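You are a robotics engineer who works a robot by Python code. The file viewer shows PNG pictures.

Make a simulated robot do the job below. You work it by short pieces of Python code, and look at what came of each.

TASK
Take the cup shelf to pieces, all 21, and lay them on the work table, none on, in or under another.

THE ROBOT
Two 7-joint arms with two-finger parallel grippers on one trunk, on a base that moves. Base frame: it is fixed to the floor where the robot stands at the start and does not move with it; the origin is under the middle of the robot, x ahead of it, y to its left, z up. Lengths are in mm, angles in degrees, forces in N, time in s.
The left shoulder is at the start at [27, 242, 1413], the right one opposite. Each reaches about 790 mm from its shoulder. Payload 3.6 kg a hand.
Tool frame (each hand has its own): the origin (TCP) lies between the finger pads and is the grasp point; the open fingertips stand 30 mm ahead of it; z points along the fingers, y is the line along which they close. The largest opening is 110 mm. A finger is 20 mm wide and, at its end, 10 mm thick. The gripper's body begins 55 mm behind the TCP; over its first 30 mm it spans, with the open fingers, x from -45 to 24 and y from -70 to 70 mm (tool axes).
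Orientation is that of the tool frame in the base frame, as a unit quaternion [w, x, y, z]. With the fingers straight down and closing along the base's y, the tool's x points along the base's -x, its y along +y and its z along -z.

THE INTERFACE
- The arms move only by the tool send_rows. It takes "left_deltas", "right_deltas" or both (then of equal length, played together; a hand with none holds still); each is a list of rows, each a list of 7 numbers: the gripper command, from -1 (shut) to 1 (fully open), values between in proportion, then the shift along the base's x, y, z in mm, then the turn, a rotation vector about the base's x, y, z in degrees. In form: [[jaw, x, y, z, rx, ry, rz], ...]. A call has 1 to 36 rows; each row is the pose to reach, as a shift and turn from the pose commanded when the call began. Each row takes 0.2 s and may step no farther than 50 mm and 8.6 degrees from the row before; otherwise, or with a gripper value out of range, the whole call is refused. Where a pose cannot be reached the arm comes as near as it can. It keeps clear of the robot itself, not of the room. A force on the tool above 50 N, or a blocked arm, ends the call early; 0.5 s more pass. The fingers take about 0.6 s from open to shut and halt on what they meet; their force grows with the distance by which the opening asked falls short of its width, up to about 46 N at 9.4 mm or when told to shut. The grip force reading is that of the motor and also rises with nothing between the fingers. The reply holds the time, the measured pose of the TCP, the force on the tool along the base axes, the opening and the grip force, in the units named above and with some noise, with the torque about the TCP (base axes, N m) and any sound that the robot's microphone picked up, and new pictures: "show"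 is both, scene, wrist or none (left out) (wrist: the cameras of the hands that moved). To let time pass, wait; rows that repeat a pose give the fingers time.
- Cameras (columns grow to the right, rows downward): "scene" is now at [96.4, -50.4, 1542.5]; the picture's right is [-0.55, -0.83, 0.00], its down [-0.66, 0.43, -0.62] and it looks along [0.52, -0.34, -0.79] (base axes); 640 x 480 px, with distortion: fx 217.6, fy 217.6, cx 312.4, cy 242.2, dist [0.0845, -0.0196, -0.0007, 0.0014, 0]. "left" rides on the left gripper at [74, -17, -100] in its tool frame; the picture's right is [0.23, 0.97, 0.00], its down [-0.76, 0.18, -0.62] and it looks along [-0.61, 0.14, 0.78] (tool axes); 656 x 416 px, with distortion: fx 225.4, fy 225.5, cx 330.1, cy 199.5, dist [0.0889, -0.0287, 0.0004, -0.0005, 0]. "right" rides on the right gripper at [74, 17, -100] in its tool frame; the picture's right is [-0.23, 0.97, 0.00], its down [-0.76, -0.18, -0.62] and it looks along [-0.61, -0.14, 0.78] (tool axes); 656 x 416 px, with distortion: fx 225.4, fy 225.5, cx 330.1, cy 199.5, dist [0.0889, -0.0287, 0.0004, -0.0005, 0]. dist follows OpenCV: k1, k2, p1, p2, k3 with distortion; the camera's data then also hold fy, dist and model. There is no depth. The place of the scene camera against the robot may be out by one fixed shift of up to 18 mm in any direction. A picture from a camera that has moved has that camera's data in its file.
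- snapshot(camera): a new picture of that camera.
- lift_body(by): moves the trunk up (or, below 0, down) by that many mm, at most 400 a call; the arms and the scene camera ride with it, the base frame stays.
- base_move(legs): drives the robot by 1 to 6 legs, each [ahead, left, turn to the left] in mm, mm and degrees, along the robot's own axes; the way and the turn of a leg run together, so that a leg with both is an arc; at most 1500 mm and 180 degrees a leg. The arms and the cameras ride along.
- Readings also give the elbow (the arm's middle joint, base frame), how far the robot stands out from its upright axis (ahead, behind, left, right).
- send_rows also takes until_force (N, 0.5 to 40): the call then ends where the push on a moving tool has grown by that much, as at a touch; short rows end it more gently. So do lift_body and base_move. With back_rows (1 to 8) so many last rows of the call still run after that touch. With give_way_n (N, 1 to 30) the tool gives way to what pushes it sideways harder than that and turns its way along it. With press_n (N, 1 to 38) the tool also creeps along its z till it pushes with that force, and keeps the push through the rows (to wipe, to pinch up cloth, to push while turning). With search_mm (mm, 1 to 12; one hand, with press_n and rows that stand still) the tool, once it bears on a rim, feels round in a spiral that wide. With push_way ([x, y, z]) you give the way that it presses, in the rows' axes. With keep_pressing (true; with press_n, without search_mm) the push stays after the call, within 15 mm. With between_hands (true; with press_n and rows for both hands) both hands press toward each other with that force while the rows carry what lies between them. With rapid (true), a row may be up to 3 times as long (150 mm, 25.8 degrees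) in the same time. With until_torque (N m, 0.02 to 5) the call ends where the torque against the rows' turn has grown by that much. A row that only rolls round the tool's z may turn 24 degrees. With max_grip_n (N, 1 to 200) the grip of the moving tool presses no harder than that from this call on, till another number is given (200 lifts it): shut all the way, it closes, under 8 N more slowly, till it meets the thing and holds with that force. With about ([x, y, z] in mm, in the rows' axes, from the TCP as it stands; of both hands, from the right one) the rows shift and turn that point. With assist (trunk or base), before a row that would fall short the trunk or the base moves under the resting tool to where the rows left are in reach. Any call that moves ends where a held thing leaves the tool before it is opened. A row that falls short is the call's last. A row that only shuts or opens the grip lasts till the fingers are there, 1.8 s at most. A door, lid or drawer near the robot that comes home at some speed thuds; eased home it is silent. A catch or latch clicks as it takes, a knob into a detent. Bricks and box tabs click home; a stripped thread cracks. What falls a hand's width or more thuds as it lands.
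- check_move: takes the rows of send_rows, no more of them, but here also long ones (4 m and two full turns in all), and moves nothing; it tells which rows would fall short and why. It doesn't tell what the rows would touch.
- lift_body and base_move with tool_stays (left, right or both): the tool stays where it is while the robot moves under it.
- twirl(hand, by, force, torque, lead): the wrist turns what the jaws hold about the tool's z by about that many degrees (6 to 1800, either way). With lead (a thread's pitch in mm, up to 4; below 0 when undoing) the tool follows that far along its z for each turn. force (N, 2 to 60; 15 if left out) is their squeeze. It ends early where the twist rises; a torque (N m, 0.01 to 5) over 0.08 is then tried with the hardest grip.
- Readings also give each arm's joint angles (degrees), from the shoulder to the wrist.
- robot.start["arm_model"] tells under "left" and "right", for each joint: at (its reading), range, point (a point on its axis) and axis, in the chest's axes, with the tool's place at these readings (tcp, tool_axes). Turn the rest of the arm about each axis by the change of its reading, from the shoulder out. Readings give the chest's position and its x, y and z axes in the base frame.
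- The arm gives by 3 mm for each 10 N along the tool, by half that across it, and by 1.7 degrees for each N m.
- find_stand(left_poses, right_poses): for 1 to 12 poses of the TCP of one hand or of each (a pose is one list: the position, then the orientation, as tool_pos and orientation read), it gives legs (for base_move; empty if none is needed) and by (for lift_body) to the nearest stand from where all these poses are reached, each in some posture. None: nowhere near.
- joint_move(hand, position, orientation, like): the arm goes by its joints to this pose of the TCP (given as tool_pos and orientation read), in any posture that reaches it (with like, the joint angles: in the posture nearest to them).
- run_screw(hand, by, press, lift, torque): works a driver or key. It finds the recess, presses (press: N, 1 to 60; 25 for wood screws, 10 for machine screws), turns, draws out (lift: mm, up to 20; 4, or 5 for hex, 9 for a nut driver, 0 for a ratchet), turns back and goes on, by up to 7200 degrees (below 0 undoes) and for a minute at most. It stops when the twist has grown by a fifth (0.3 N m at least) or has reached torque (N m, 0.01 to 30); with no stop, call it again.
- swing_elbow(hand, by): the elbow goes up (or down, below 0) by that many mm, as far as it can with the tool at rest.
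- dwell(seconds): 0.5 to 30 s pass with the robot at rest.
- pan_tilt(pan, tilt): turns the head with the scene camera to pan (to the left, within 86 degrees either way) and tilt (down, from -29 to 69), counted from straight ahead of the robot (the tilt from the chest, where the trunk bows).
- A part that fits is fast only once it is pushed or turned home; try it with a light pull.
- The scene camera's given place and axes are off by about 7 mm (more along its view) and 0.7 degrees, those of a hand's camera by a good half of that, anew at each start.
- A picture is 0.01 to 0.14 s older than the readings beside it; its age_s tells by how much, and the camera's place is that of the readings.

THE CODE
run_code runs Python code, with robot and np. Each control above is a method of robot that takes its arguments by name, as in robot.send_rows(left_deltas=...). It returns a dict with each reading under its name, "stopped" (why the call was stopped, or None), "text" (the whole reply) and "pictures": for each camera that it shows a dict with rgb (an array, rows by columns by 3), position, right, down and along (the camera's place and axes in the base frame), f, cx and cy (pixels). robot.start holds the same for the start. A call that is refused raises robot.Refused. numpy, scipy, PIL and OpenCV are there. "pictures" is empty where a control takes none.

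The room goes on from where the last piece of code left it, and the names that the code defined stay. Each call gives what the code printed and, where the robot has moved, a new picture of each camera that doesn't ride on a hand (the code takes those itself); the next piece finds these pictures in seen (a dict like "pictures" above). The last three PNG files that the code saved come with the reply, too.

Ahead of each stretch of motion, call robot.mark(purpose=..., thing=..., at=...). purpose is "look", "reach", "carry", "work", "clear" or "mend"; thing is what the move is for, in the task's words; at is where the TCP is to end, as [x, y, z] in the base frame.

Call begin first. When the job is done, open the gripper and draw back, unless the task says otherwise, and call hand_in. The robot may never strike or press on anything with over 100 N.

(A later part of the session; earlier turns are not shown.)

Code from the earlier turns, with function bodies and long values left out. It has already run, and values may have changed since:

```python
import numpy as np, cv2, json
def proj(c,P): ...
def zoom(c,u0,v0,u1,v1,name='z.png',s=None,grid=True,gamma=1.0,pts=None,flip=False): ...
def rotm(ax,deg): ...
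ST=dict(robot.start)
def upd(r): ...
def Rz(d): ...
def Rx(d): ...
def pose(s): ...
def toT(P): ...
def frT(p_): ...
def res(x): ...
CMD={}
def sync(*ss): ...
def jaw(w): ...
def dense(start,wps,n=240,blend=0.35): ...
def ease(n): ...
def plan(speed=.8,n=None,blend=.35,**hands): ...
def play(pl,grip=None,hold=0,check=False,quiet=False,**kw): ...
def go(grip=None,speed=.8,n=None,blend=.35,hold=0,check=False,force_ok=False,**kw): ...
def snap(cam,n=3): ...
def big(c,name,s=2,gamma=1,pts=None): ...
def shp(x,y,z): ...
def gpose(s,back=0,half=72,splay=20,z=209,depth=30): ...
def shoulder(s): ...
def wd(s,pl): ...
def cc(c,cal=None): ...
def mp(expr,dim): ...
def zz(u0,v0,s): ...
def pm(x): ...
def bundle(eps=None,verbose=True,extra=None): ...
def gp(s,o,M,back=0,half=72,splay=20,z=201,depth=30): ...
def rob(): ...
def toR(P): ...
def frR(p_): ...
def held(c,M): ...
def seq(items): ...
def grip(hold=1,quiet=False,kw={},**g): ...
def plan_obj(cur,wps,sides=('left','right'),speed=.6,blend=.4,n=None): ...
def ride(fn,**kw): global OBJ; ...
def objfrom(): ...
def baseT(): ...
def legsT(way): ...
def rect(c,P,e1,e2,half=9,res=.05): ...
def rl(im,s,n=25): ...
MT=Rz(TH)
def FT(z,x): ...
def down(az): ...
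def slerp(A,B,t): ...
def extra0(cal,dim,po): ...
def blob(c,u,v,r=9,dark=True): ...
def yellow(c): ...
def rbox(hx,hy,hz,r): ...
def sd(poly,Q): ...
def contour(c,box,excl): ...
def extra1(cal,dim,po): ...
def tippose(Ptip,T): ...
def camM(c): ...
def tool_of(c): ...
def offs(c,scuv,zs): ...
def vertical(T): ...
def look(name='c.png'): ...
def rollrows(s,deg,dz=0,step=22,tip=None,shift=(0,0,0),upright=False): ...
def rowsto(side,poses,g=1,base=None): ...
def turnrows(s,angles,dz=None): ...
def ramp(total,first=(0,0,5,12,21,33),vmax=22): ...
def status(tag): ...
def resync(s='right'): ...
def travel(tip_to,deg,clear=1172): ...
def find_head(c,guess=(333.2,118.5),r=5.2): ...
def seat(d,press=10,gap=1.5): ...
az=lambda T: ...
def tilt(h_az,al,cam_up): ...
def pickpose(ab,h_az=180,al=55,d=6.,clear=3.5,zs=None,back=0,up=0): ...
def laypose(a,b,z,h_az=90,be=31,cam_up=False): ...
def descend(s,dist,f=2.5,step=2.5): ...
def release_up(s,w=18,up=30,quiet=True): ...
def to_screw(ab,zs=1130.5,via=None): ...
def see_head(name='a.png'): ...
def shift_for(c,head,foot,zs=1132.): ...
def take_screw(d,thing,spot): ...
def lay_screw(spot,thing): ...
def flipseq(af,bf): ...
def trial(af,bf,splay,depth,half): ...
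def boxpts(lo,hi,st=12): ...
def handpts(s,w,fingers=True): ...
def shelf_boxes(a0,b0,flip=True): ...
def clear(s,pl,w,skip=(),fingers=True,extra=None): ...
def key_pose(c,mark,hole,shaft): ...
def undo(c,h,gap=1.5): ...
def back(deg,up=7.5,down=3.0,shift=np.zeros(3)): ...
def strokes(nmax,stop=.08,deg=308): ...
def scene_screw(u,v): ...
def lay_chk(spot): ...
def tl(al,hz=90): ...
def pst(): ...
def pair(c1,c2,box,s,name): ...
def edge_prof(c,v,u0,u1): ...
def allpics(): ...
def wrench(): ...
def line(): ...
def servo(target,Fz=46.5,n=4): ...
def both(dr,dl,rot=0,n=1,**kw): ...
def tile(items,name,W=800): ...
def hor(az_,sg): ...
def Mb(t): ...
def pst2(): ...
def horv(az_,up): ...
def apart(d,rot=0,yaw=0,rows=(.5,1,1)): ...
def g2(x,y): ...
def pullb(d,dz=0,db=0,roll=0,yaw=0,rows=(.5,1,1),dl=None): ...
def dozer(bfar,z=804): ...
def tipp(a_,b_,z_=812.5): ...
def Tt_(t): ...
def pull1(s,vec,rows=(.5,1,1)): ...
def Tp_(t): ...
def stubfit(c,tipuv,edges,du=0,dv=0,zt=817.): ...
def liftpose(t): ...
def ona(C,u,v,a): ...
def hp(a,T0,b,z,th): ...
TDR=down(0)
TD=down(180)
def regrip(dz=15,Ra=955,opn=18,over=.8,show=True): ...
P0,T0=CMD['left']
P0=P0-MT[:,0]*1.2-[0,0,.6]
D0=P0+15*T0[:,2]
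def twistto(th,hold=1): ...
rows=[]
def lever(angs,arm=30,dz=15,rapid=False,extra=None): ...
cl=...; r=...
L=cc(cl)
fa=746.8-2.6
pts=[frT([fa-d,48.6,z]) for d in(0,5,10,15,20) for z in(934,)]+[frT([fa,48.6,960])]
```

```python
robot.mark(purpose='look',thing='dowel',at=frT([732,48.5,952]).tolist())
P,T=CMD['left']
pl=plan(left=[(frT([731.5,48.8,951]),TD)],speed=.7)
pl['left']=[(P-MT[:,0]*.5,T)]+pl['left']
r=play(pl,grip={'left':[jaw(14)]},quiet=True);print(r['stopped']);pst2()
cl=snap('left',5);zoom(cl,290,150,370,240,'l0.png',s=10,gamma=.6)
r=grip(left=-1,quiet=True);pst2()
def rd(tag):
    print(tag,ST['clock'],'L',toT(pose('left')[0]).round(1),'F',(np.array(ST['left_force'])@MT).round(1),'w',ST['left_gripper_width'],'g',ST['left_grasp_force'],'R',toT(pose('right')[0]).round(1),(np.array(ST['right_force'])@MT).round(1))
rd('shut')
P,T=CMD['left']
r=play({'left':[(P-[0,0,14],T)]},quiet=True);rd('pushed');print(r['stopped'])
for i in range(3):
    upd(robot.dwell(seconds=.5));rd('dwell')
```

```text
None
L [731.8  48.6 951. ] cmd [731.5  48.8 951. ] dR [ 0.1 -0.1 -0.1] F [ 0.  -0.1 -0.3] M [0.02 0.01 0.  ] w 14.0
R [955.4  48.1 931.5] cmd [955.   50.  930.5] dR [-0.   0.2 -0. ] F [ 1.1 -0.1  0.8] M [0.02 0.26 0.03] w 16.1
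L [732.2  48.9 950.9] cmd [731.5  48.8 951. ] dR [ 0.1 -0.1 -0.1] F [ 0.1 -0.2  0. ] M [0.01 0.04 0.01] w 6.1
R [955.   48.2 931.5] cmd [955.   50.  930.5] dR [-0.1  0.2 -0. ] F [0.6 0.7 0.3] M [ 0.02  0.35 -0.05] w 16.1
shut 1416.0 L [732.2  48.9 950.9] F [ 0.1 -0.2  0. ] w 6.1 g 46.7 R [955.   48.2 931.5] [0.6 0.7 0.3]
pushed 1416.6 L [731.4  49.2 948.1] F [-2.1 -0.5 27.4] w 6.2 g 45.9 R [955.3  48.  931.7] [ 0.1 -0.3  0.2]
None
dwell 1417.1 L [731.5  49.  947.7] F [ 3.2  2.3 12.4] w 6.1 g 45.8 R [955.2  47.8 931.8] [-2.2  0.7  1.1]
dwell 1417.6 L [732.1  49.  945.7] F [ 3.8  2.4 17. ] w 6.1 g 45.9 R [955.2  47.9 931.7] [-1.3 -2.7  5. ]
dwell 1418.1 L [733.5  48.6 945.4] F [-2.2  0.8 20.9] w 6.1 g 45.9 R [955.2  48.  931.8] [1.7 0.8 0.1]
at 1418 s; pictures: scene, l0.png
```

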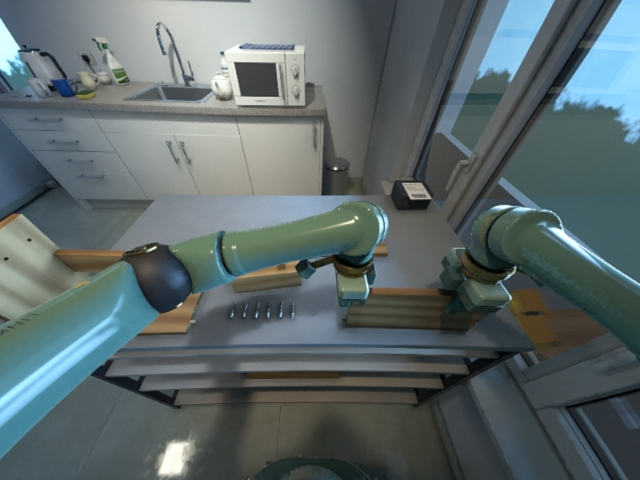

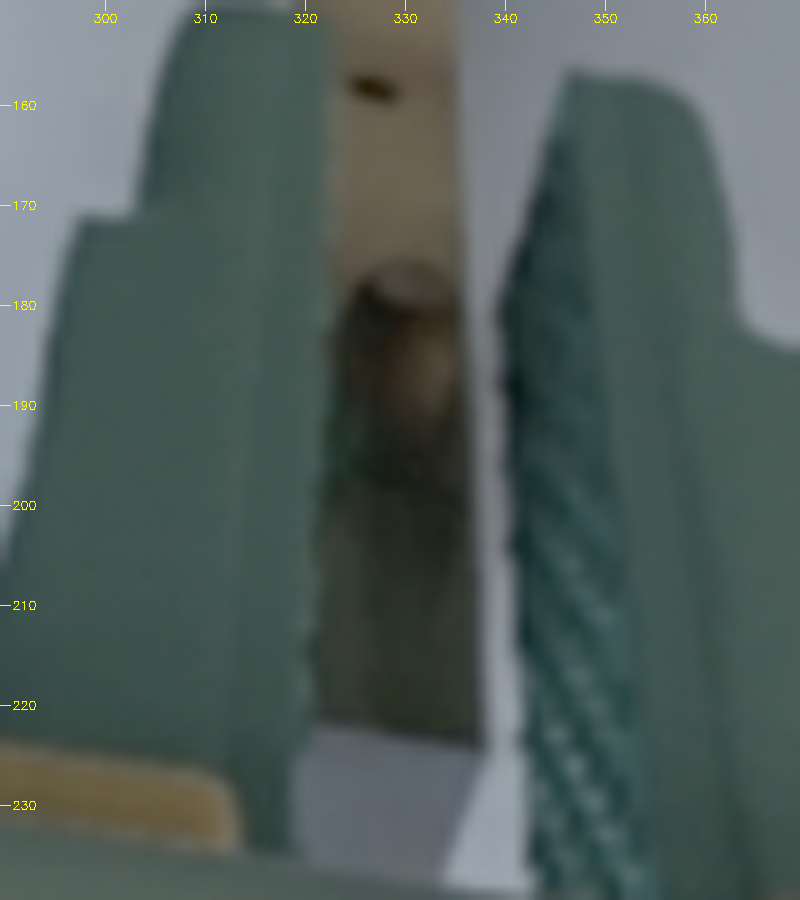

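```python
P,T=CMD['left']
r=play({'left':[(P+[0,0,8],T),(P+[0,0,8],T)]},grip={'left':[-1,jaw(14)]},quiet=True)
Q,U=CMD['right']
r=play({'left':[(frT([731.5,48.8,951]),TD)],'right':[(Q+[0,0,6],U)]},quiet=True);pst2()
def sep(): return toT(pose('right')[0])[0]-toT(pose('left')[0])[0]
def setgrip(Tn,depth=9,gap=221.5,opn=14):
    """depth: stub axis from the fingertips"""
    q=toT(pose('right')[0]);D=np.array([q[0]-gap,q[1]+.6,q[2]-1.6])
    P,T=CMD['left'];e=P-pose('left')[0]
    Pn=frT(D)-(30-depth)*Tn[:,2]+e*.7
    pl=plan(left=[(Pn,Tn)],speed=.8);r=play(pl,grip={'left':[jaw(opn)]},quiet=True)
    r=grip(left=-1,quiet=True)
def creep(d=9,tag=''):
    s0=sep();w0=ST['left_gripper_width'];F0=(np.array(ST['left_force'])@MT).round(1);t0=ST['clock']
    P,T=CMD['left'];Q,U=CMD['right']
    r=play({'left':[(P-MT[:,0]*d,T)],'right':[(Q+MT[:,0]*d,U)]},quiet=True)
    print(tag,'sep0 %.1f w0 %.1f'%(s0,w0),F0,'-> dt %.1f slip %.1f'%(ST['clock']-t0,sep()-s0),'FL',(np.array(ST['left_force'])@MT).round(1),'FR',(np.array(ST['right_force'])@MT).round(1),'w',ST['left_gripper_width'],r['stopped'])
    if r['stopped']: return r
    r=play({'left':[(P,T),(P,T)],'right':[(Q,U),(Q,U)]},grip={'left':[-1,jaw(14)]},quiet=True);return r
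setgrip(TD);r=creep(tag='square')
setgrip(Rz(7)@TD,gap=222.3);r=creep(tag='yaw+7')
pst2()
```

```text
L [732.3  48.1 950.6] cmd [731.5  48.8 951. ] dR [-0.1  0.1 -0. ] F [-0.5  0.3  0.8] M [-0.    0.01  0.01] w 14.2
R [957.2  48.3 934. ] cmd [955.   50.  936.5] dR [-0.1 -0.4  0.1] F [ 0.1  0.9 -5.6] M [ 0.02 -0.29  0.01] w 16.1
square sep0 221.2 w0 6.3 [ 1.3 -0.2  0.4] -> dt 0.7 slip -1.7 FL [27.7  0.6  0.2] FR [-26.9  -1.1  -5.1] w 6.3 None
yaw+7 sep0 219.1 w0 6.6 [ 4.  -1.8  0.6] -> dt 0.8 slip 2.4 FL [25.  -1.1  0.8] FR [-25.3   1.2  -6.1] w 6.4 None
L [736.7  50.4 952.4] cmd [734.4  50.6 954.3] dR [-0.4  0.2  0.1] F [-0.1 -0.1 -0.4] M [-0.   -0.02  0.  ] w 14.3
R [956.2  50.  934.9] cmd [955.   50.  936.5] dR [-0.2 -0.6  0.1] F [-1.1  0.2 -6.1] M [-0.  -0.3  0. ] w 16.1
at 1426 s; pictures: scene
```

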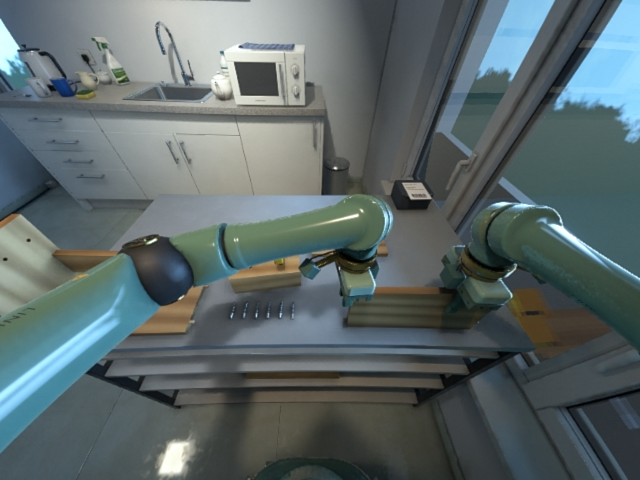

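```python
robot.mark(purpose='work',thing='dowel',at=frT([715,50,955]).tolist())
setgrip(TD,gap=221.);pst2()
def stair(ds,fmax=45):
    s0=sep();P,T=CMD['left'];Q,U=CMD['right']
    for d in ds:
        r=play({'left':[(P-MT[:,0]*d,T)],'right':[(Q+MT[:,0]*d,U)]},quiet=True)
        FL=np.array(ST['left_force'])@MT;FR=np.array(ST['right_force'])@MT
        print(d,ST['clock'],'slip %.1f'%(sep()-s0),'FL',FL.round(1),'FR',FR.round(1),'w',ST['left_gripper_width'],r['stopped'])
        if r['stopped'] or FL[0]>fmax or sep()-s0>12: break
    return r
r=stair([8,10,11.5,13,14.5,16,17.5])
cl=snap('left',5);zoom(cl,290,150,370,240,'l.png',s=10,gamma=.6)
```

```text
L [733.9  51.8 955.2] cmd [733.7  50.8 955.7] dR [-0.3  0.3 -0. ] F [-2.5 -1.3  0. ] M [ 0.01  0.15 -0.01] w 6.0
R [956.5  50.2 935.1] cmd [955.   50.  936.5] dR [-0.1 -0.5 -0.1] F [ 2.4 -0.3 -3.4] M [ 0.04 -0.26 -0.06] w 16.1
8 1428.1 slip 2.3 FL [20.6 -0.6 -0.2] FR [-20.8   1.1  -5.5] w 6.0 None
10 1428.7 slip 4.1 FL [26.1 -2.1  1.7] FR [-25.1   1.   -6.7] w 6.0 None
11.5 1429.4 slip 8.8 FL [19.2 -1.1  0.4] FR [-19.2   0.5  -5.4] w 5.4 None
13 1430.0 slip 9.1 FL [26.2 -0.6  0. ] FR [-26.    0.9  -5.7] w 4.2 None
14.5 1430.8 slip 29.8 FL [0.1 0.  0.3] FR [-0.2 -1.  -2.9] w 0.0 stopped in row 1 (left hand): the held thing left the tool; the commanded pose is now the measured one
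at 1431 s; pictures: scene, l.png
```

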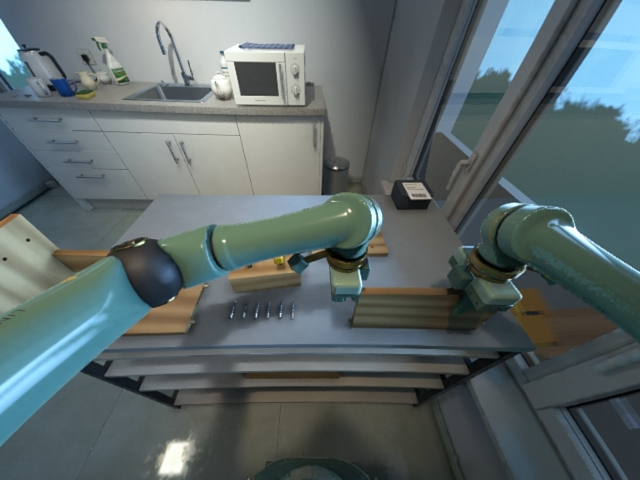

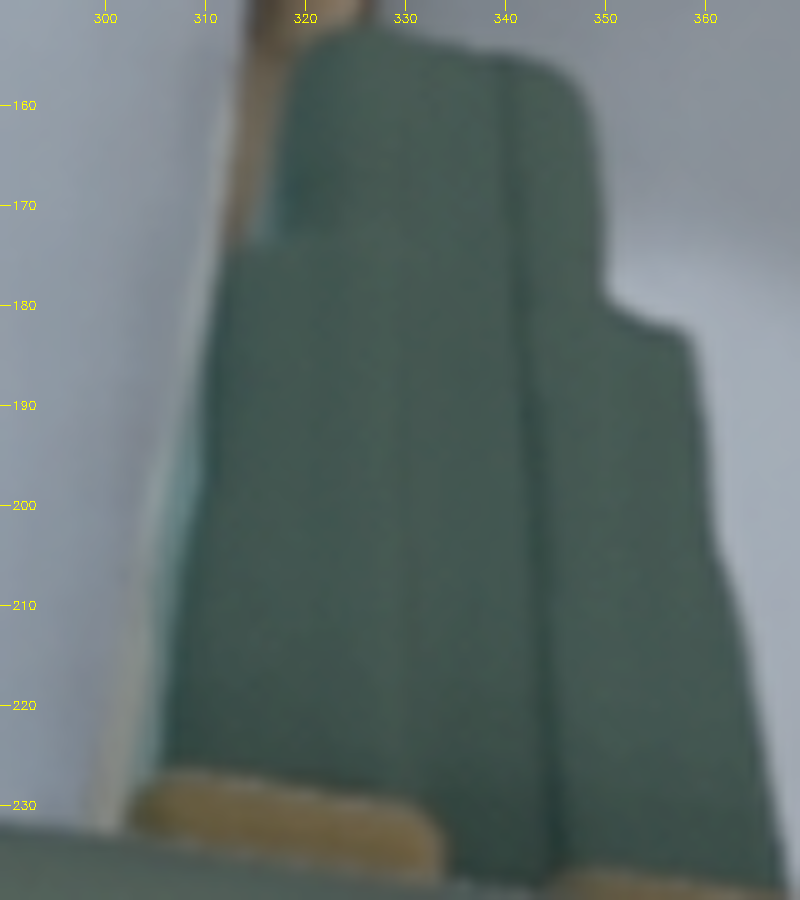

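```python
def back_in(gap=222.,depth=9,Tn=None,opn=14,Ra=955):
    Tn=TD if Tn is None else Tn
    Qn=frT([Ra,50,936.5]);D=np.array([Ra+1.5-gap-3,50.6,933.4])
    pl=plan(left=[(frT(D)-(30-depth)*Tn[:,2],Tn)],right=[(Qn,TDR)],speed=.7)
    r=play(pl,grip={'left':[jaw(opn)]},quiet=True)
    if r['stopped']: print(r['stopped'])
    c=snap('left',5);setgrip(Tn,depth=depth,gap=gap,opn=opn);return c
robot.mark(purpose='mend',thing='dowel',at=frT([734,50,955]).tolist())
c0=back_in();zoom(c0,290,150,370,240,'l0.png',s=10,gamma=.6);print(sep());pst2()
robot.mark(purpose='work',thing='dowel',at=frT([720,50,955]).tolist())
r=stair([14])
cl=snap('left',5);zoom(cl,290,150,370,240,'l.png',s=10,gamma=.6)
```

```text
222.06389427306726
L [732.   51.  955.7] cmd [731.1  52.1 956.6] dR [-0.1 -0.  -0. ] F [ 1.1 -0.6  0.4] M [ 0.04 -0.05  0.  ] w 6.1
R [954.1  50.7 936.8] cmd [955.   50.  936.5] dR [-0.  -0.7  0.2] F [-1.2 -0.2 -5.7] M [-0.04 -0.32  0.07] w 16.1
14 1433.7 slip 10.5 FL [26.8  1.3  0.2] FR [-27.8  -1.2  -6. ] w 4.0 None
at 1434 s; pictures: scene, l0.png, l.png
```

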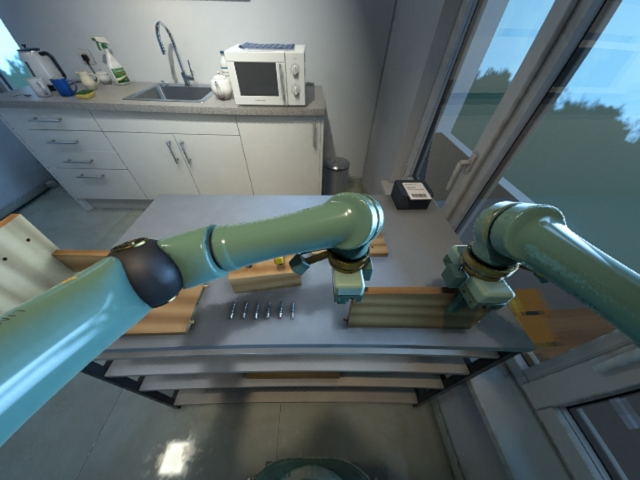

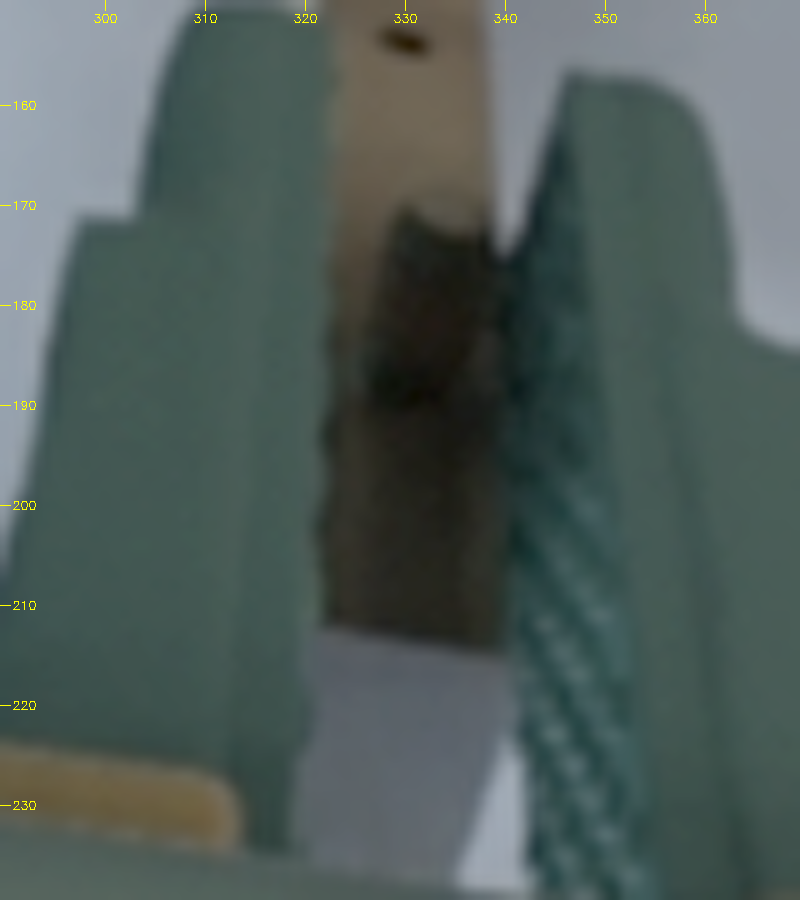

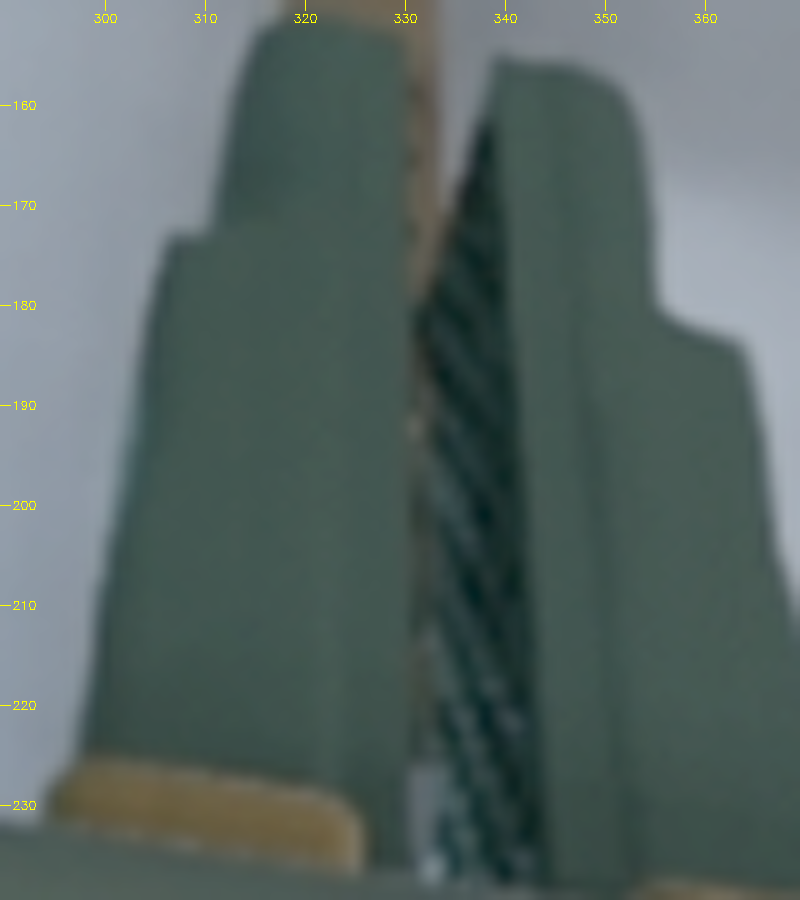

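```python
cs=snap('scene',6);zoom(cs,320,270,390,335,'s.png',s=12,gamma=.7)
P,T=CMD['left'];Q,U=CMD['right']
r=play({'left':[(P,T),(P+MT[:,0]*3,T),(P+MT[:,0]*9,T),(P+MT[:,0]*12,T)],'right':[(Q,U),(Q-MT[:,0]*3,U),(Q-MT[:,0]*9,U),(Q-MT[:,0]*12,U)]},grip={'left':[jaw(16)]},quiet=True);print(r['stopped'],sep());pst2()
cl=snap('left',6);zoom(cl,290,150,370,240,'l.png',s=10,gamma=.5)
```

```text
None 221.6349577944476
L [731.8  51.8 955.9] cmd [729.1  52.1 956.6] dR [-0.1 -0.2 -0.2] F [-0.1 -0.3 -0.9] M [0.04 0.   0.  ] w 16.2
R [953.5  51.1 935.3] cmd [957.   50.  936.5] dR [ 0.3 -0.7  0.2] F [ 0.5 -0.5 -5.4] M [-0.01 -0.29 -0.02] w 16.1
at 1435 s; pictures: scene, s.png, l.png
```

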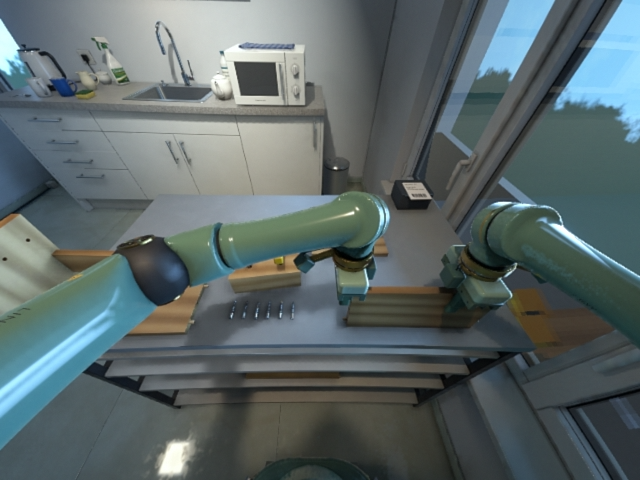

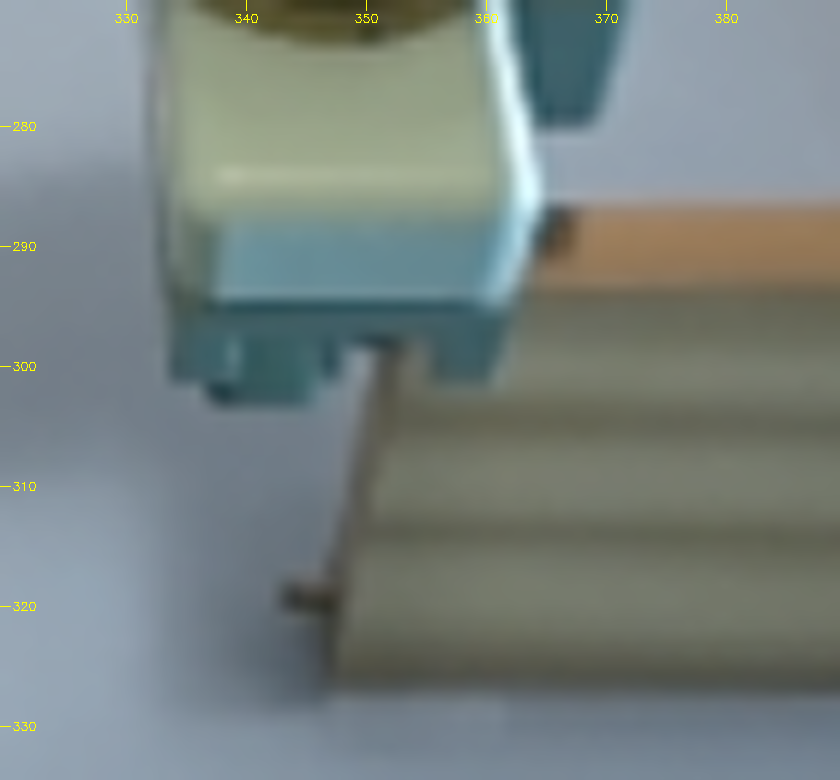

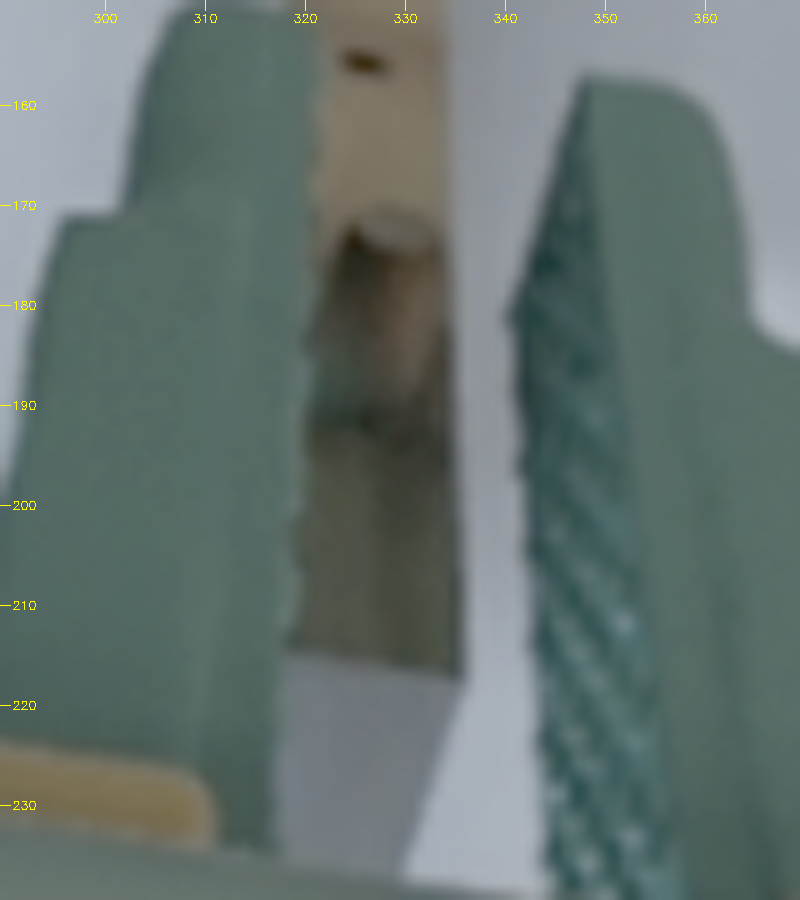

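```python
setgrip(TD,gap=221.5);print(sep(),ST['left_gripper_width'])
P,T=CMD['left'];Q,U=CMD['right'];s0=sep();t0=ST['clock']
ds=[5,10,15,20]
r=play({'left':[(P-MT[:,0]*d,T) for d in ds],'right':[(Q+MT[:,0]*d,U) for d in ds]},quiet=True,until_force=35)
print(t0,ST['clock'],r['stopped'],'slip',sep()-s0);pst2()
cl=snap('left',6);zoom(cl,290,150,370,240,'l.png',s=10,gamma=.5)
```

```text
223.39688513381782 5.9
1436.8 1438.3 stopped in row 4 (left hand): the held thing left the tool; the commanded pose is now the measured one slip 37.184036243661126
L [713.1  50.1 955.9] cmd [713.1  50.1 955.9] dR [0. 0. 0.] F [ 0.3 -0.3 -0.2] M [0.01 0.   0.01] w 0.0
R [973.7  51.1 935.1] cmd [973.7  51.1 935.1] dR [0. 0. 0.] F [ 0.4  0.2 -4.3] M [-0.01 -0.3   0.02] w 16.1
at 1438 s; pictures: scene, l.png
```

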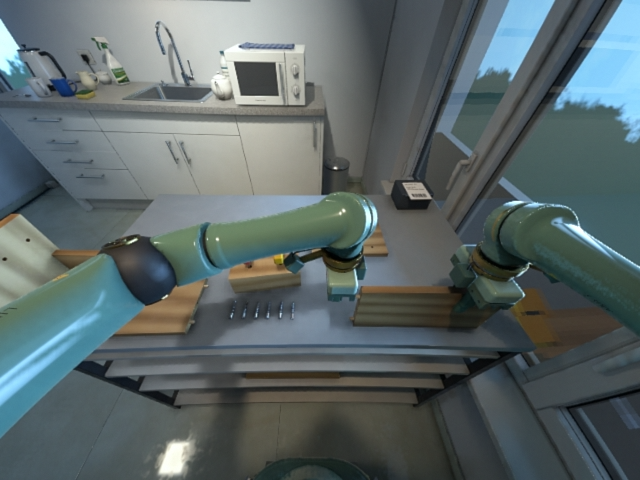

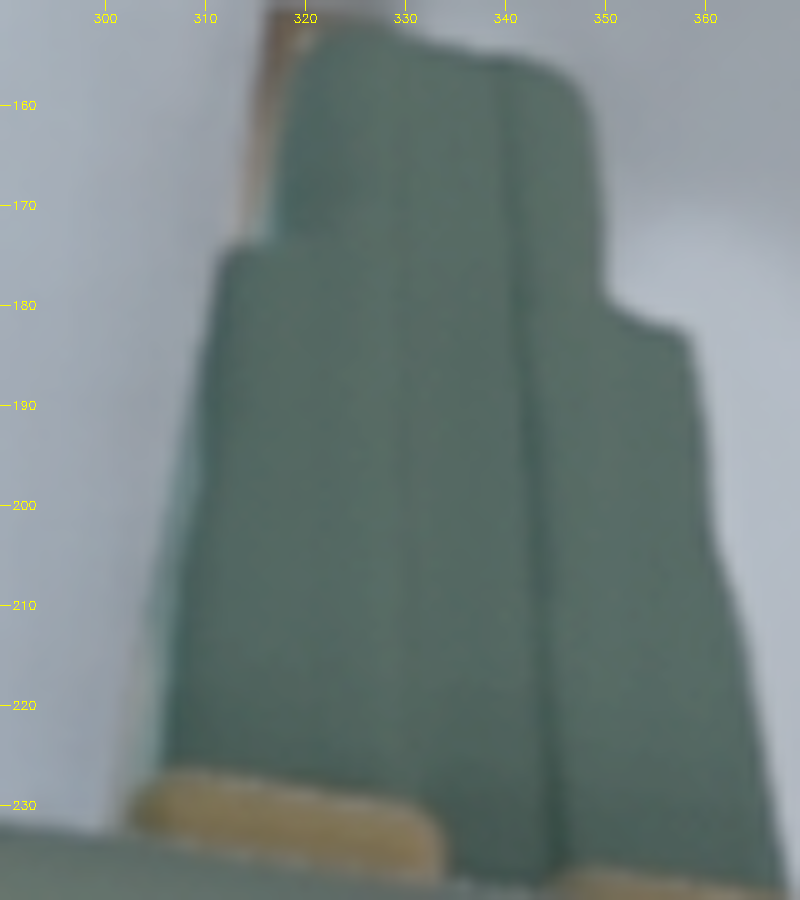

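```python
aT,bT,zT=MT[:,0],MT[:,1],np.array([0,0,1.])
Q0,U0=CMD['right'];P0,T0=CMD['left']
Q1=frT([880,50,978])
def bd(Q,th): return Q,rotm(bT,th)
dow=np.array([-210.5,.6,-1.6])@MT.T
def Lrel(t,Q,th,g1=14):
    Rb=rotm(bT,th);Tn=rotm(bT,th-90*t)@TD
    tip0=(P0+30*T0[:,2])-Q0;tip1=dow-aT*g1
    s=t*t
    tip=tip0*(1-s)+tip1*s
    return Q+Rb@tip-30*Tn[:,2],Tn
f=ease(11)[0];pl={'left':[],'right':[]}
for t in f:
    Q=Q0+(Q1-Q0)*np.array([t,t,min(1,t*1.5)]);th=45*t
    pl['right'].append((Q,rotm(bT,th)@TDR));pl['left'].append(Lrel(t,Q,th))
print([toT(p).round().tolist() for p,_ in pl['left']],wd('left',pl['left']),wd('right',pl['right']))
print([round(float((Q+rotm(bT,45*t)@(np.array([89,0,-131])@MT.T))[2])) for (Q,_),t in zip(pl['right'],f)])
print(play(pl,check=True),clear('left',pl['left'],14,skip=('B1',)))
```

```text
[[710.0, 50.0, 963.0], [702.0, 50.0, 984.0], [692.0, 50.0, 1014.0], [685.0, 50.0, 1043.0], [681.0, 50.0, 1071.0], [680.0, 50.0, 1097.0], [682.0, 50.0, 1122.0], [686.0, 50.0, 1136.0], [692.0, 50.0, 1148.0], [697.0, 51.0, 1155.0], [699.0, 51.0, 1157.0]] [461. 447. 430. 417. 408. 402. 399. 396. 394. 392. 392.] [375. 375. 375. 376. 376. 377. 379. 381. 384. 387. 387.]
[804, 804, 805, 807, 810, 815, 820, 820, 821, 822, 822]
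every row is in reach {}
at 1438 s; pictures: scene
```

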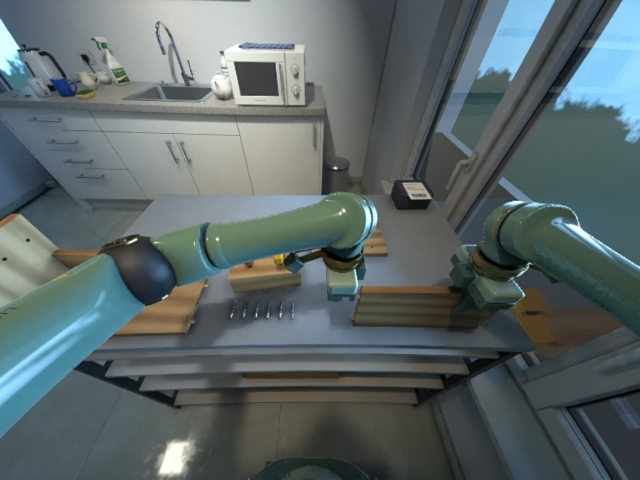

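```python
Q1=frT([880,50,990]);pl={'left':[],'right':[]}
for t in f:
    Q=Q0+(Q1-Q0)*np.array([t,t,min(1,(t*1.6)**.7)]);th=45*t
    pl['right'].append((Q,rotm(bT,th)@TDR));pl['left'].append(Lrel(t,Q,th))
print(play(pl,check=True))
robot.mark(purpose='reach',thing='dowel',at=pl['left'][-1][0].tolist())
r=play(pl,grip={'left':[jaw(16)]});pst2();print(ST['stands out'])
cl=snap('left',6);big(cl,'l0.png');zoom(cl,290,110,380,200,'l.png',s=10,gamma=.6)
```

```text
every row is in reach
t=1440.8 stopped=None
L p=[1044.3, -857.6, 1170.1] F=[0.6, 0.3, 0.7] M=[0.0, 0.01, 0.01] w=16.0 g=0.0 q=[74, 15, -44, 109, 118, -106, 26]
R p=[1218.9, -907.0, 989.2] F=[0.0, 0.3, -4.7] M=[-0.12, -0.4, -0.06] w=16.1 g=45.9 q=[29, 47, -16, 112, 128, -108, -18]
left joints allow a turn about the tool's z of: [230.0, -200.0]
right joints allow a turn about the tool's z of: [210.0, -190.0]
stops so far: 4, the hardest at 78 N
L [ 698.6   51.8 1170.1] cmd [ 698.9   50.6 1168.8] dR [-0.2 -0.1  0. ] F [0.5 0.4 0.7] M [-0.    0.01  0.01] w 16.0
R [880.1  50.5 989.2] cmd [880.  50. 990.] dR [-0.  -0.3 -0. ] F [-0.1  0.3 -4.7] M [-0.01 -0.42 -0.06] w 16.1
[479.0, 319.0, 373.0, 542.0]
at 1441 s; pictures: scene, l0.png, l.png
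```

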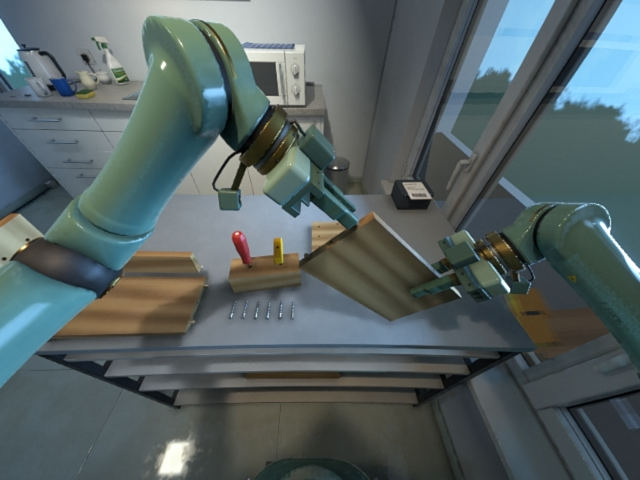

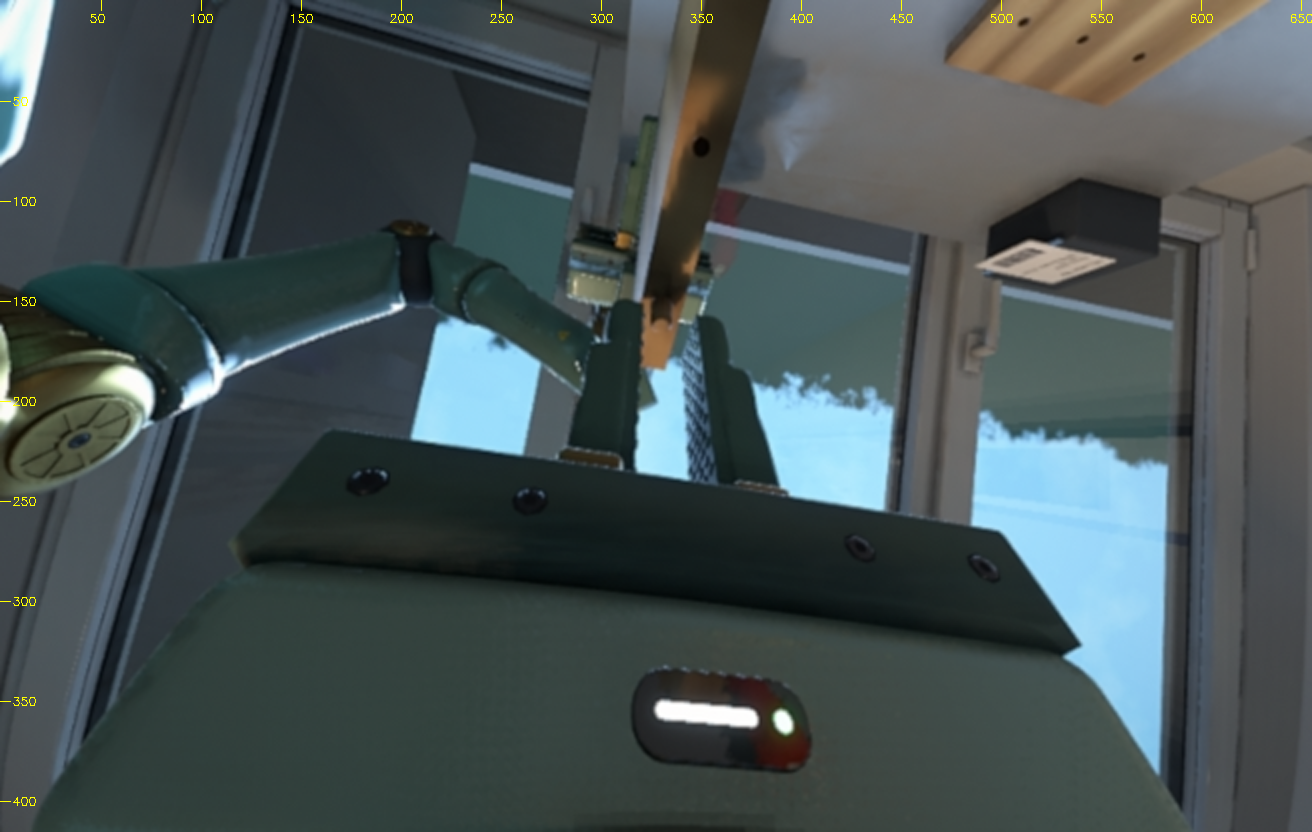

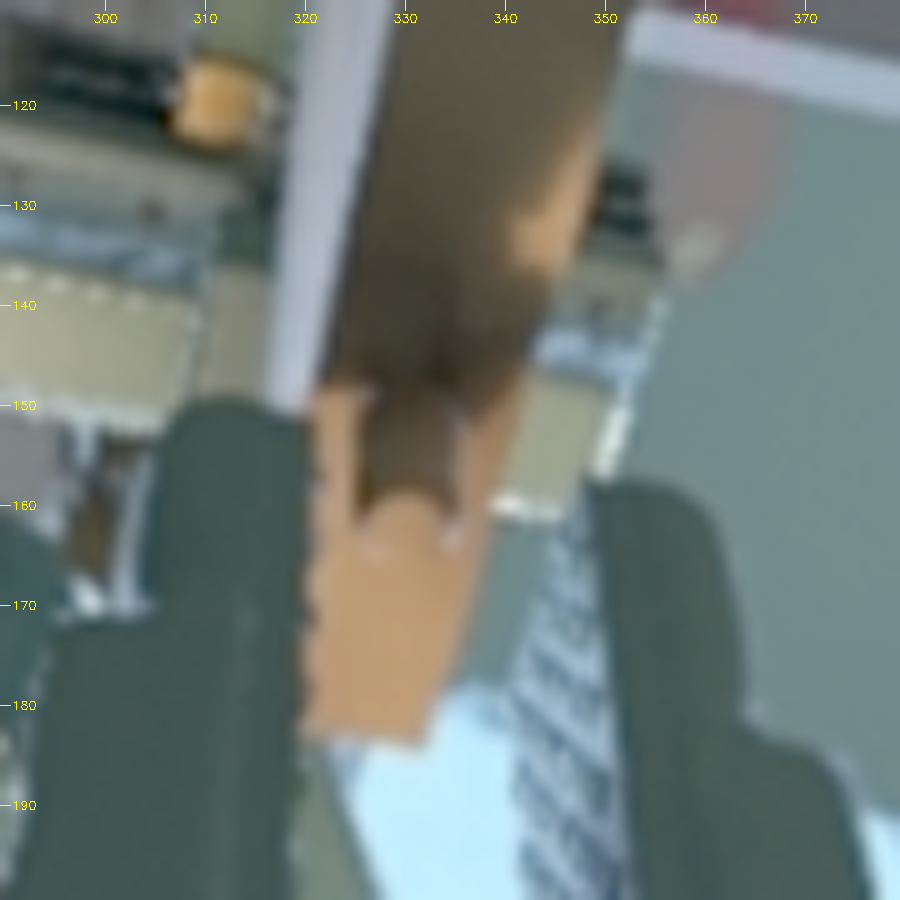

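```python
P,T=CMD['left'];u=T[:,2].copy();P=P-bT*.7
r=play({'left':[(P+u*d,T) for d in(4.5,9,12,14.5,17)]},grip={'left':[jaw(13)]},quiet=True,until_force=2.5);print(r['stopped']);pst2()
r=grip(left=-1,quiet=True);pst2()
def sepu(u): return (pose('right')[0]-pose('left')[0])@u
def stairu(ds,u,fmax=45,smax=14):
    s0=sepu(u);P,T=CMD['left'];Q,U=CMD['right']
    for d in ds:
        r=play({'left':[(P-u*d,T)],'right':[(Q+u*d,U)]},quiet=True)
        FL=np.array(ST['left_force']);FR=np.array(ST['right_force'])
        print(d,ST['clock'],'slip %.1f'%(sepu(u)-s0),'F %.1f'%(FL@u),'FL',(FL@MT).round(1),'FR',(FR@MT).round(1),'w',ST['left_gripper_width'],r['stopped'])
        if r['stopped'] or FL@u>fmax or sepu(u)-s0>smax: break
    return r
if 5<ST['left_gripper_width']<7.5:
    robot.mark(purpose='work',thing='dowel',at=(CMD['left'][0]-u*20).tolist())
    r=stairu([9,11.5,13.5,15.5],u)
cl=snap('left',6);zoom(cl,290,110,380,200,'l.png',s=10,gamma=.6)
cs=snap('scene',6);zoom(cs,310,180,400,270,'s.png',s=10,gamma=.7)
```

```text
None
L [ 710.8   52.1 1158.1] cmd [ 710.9   49.9 1156.8] dR [-0.2 -0.1  0. ] F [-1.9  0.8  1.8] M [-0.   -0.02  0.02] w 13.0
R [880.1  50.4 988.9] cmd [880.  50. 990.] dR [0.1 0.1 0. ] F [ 1.6 -0.9 -7.2] M [ 0.02 -0.34  0.06] w 16.1
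L [ 710.5   51.9 1158.3] cmd [ 710.9   49.9 1156.8] dR [-0.2 -0.3  0.3] F [-2.4  1.   1.7] M [-0.04 -0.25 -0.01] w 6.3
R [879.6  50.3 989. ] cmd [880.  50. 990.] dR [-0.   0.3 -0.2] F [ 1.2  0.  -7. ] M [0.05 0.01 0.03] w 16.1
9 1443.4 slip -0.0 F 19.8 FL [ 14.8   1.4 -13.3] FR [-15.5  -0.7   7.7] w 6.4 None
11.5 1443.8 slip 0.8 F 27.5 FL [ 20.6  -0.1 -18.3] FR [-20.1  -1.   12.1] w 6.4 None
13.5 1444.4 slip 3.1 F 28.1 FL [ 20.8   0.3 -19. ] FR [-20.3  -1.2  13.3] w 6.3 None
15.5 1445.1 slip 9.1 F 27.3 FL [ 20.    0.2 -18.6] FR [-20.9  -0.4  12.4] w 6.3 None
at 1445 s; pictures: scene, l.png, s.png
```

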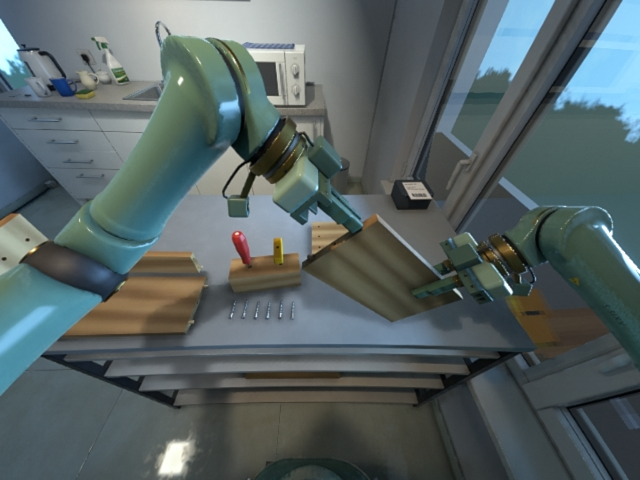

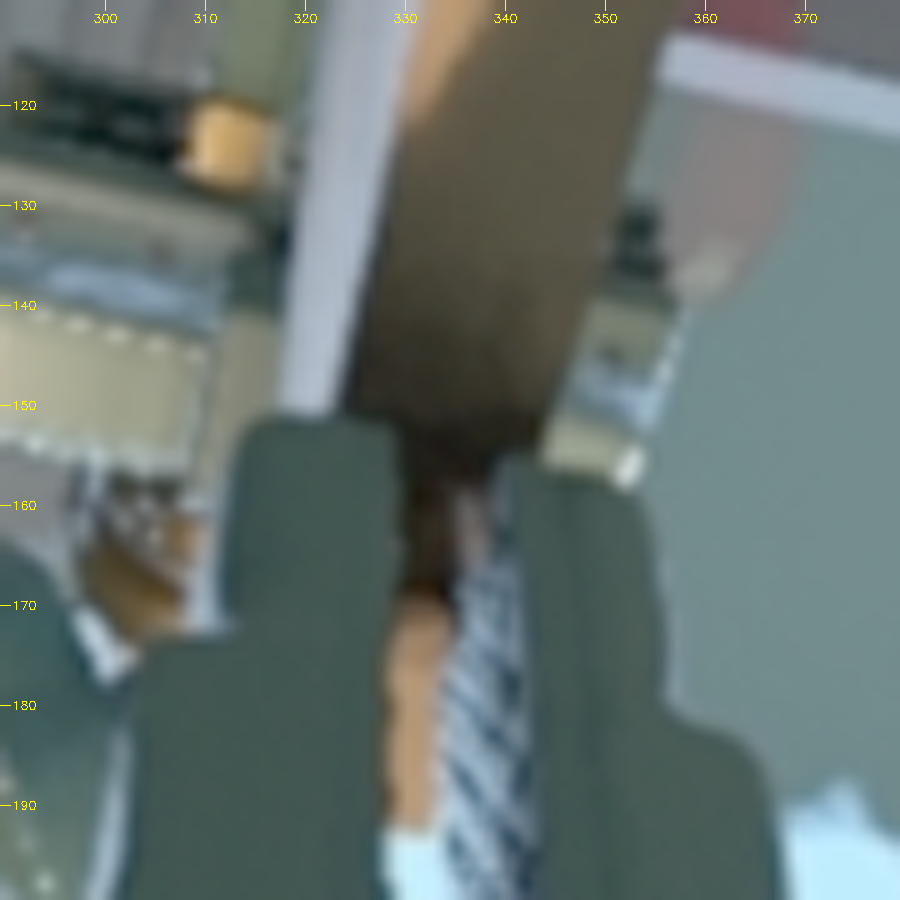

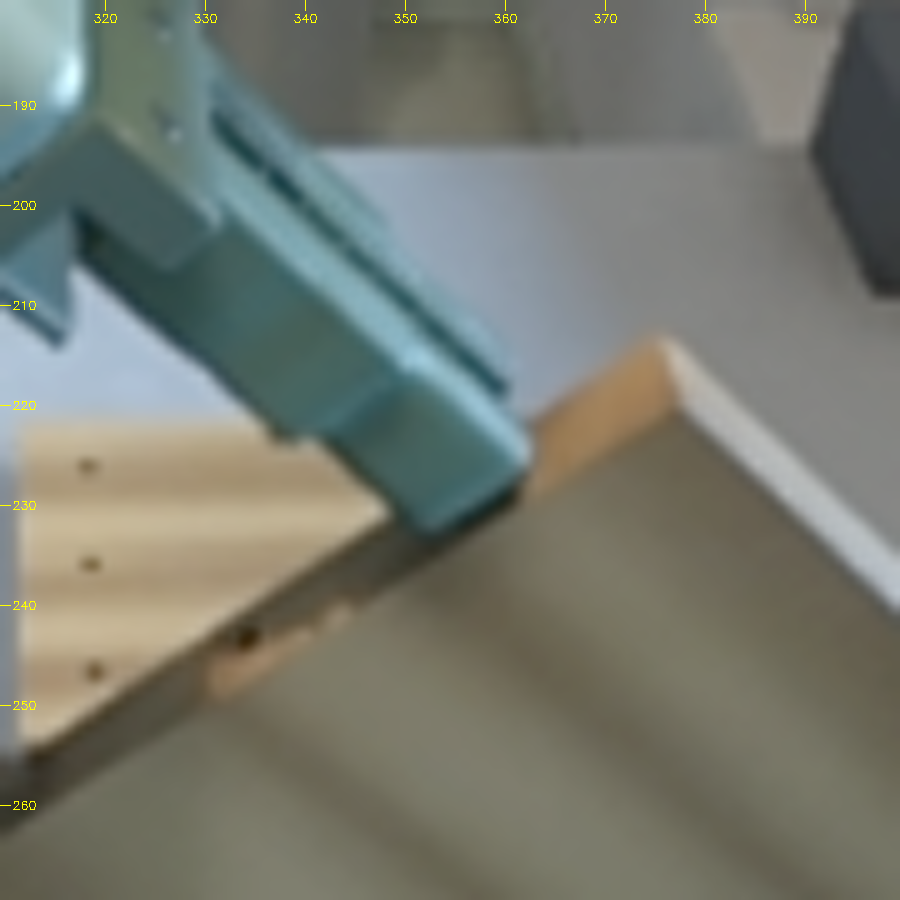

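```python
L=cc(cl);P,T=pose('left')
def tp(x,y,z): return proj(L,P+T@np.array([x,y,z]))[0].round(1)
print('tip rim',[(z,tp(3,0,z)[1]) for z in(16,20,24,28,32,34)])
print('corner',[(z,tp(-30,0,z)[1]) for z in(30,33,36,40,44,47)])
print('hole',[(z,tp(51,0,z)[1]) for z in(30,33,36,40,44,47)])
big(cl,'l0.png');cr=snap('right');big(cr,'r.png')
```

```text
tip rim [(16, np.float64(176.8)), (20, np.float64(173.3)), (24, np.float64(170.0)), (28, np.float64(166.7)), (32, np.float64(163.7)), (34, np.float64(162.2))]
corner [(30, np.float64(202.2)), (33, np.float64(199.7)), (36, np.float64(197.3)), (40, np.float64(194.2)), (44, np.float64(191.1)), (47, np.float64(188.9))]
hole [(30, np.float64(87.2)), (33, np.float64(85.8)), (36, np.float64(84.4)), (40, np.float64(82.6)), (44, np.float64(80.9)), (47, np.float64(79.7))]
at 1445 s; pictures: l0.png, r.png
```

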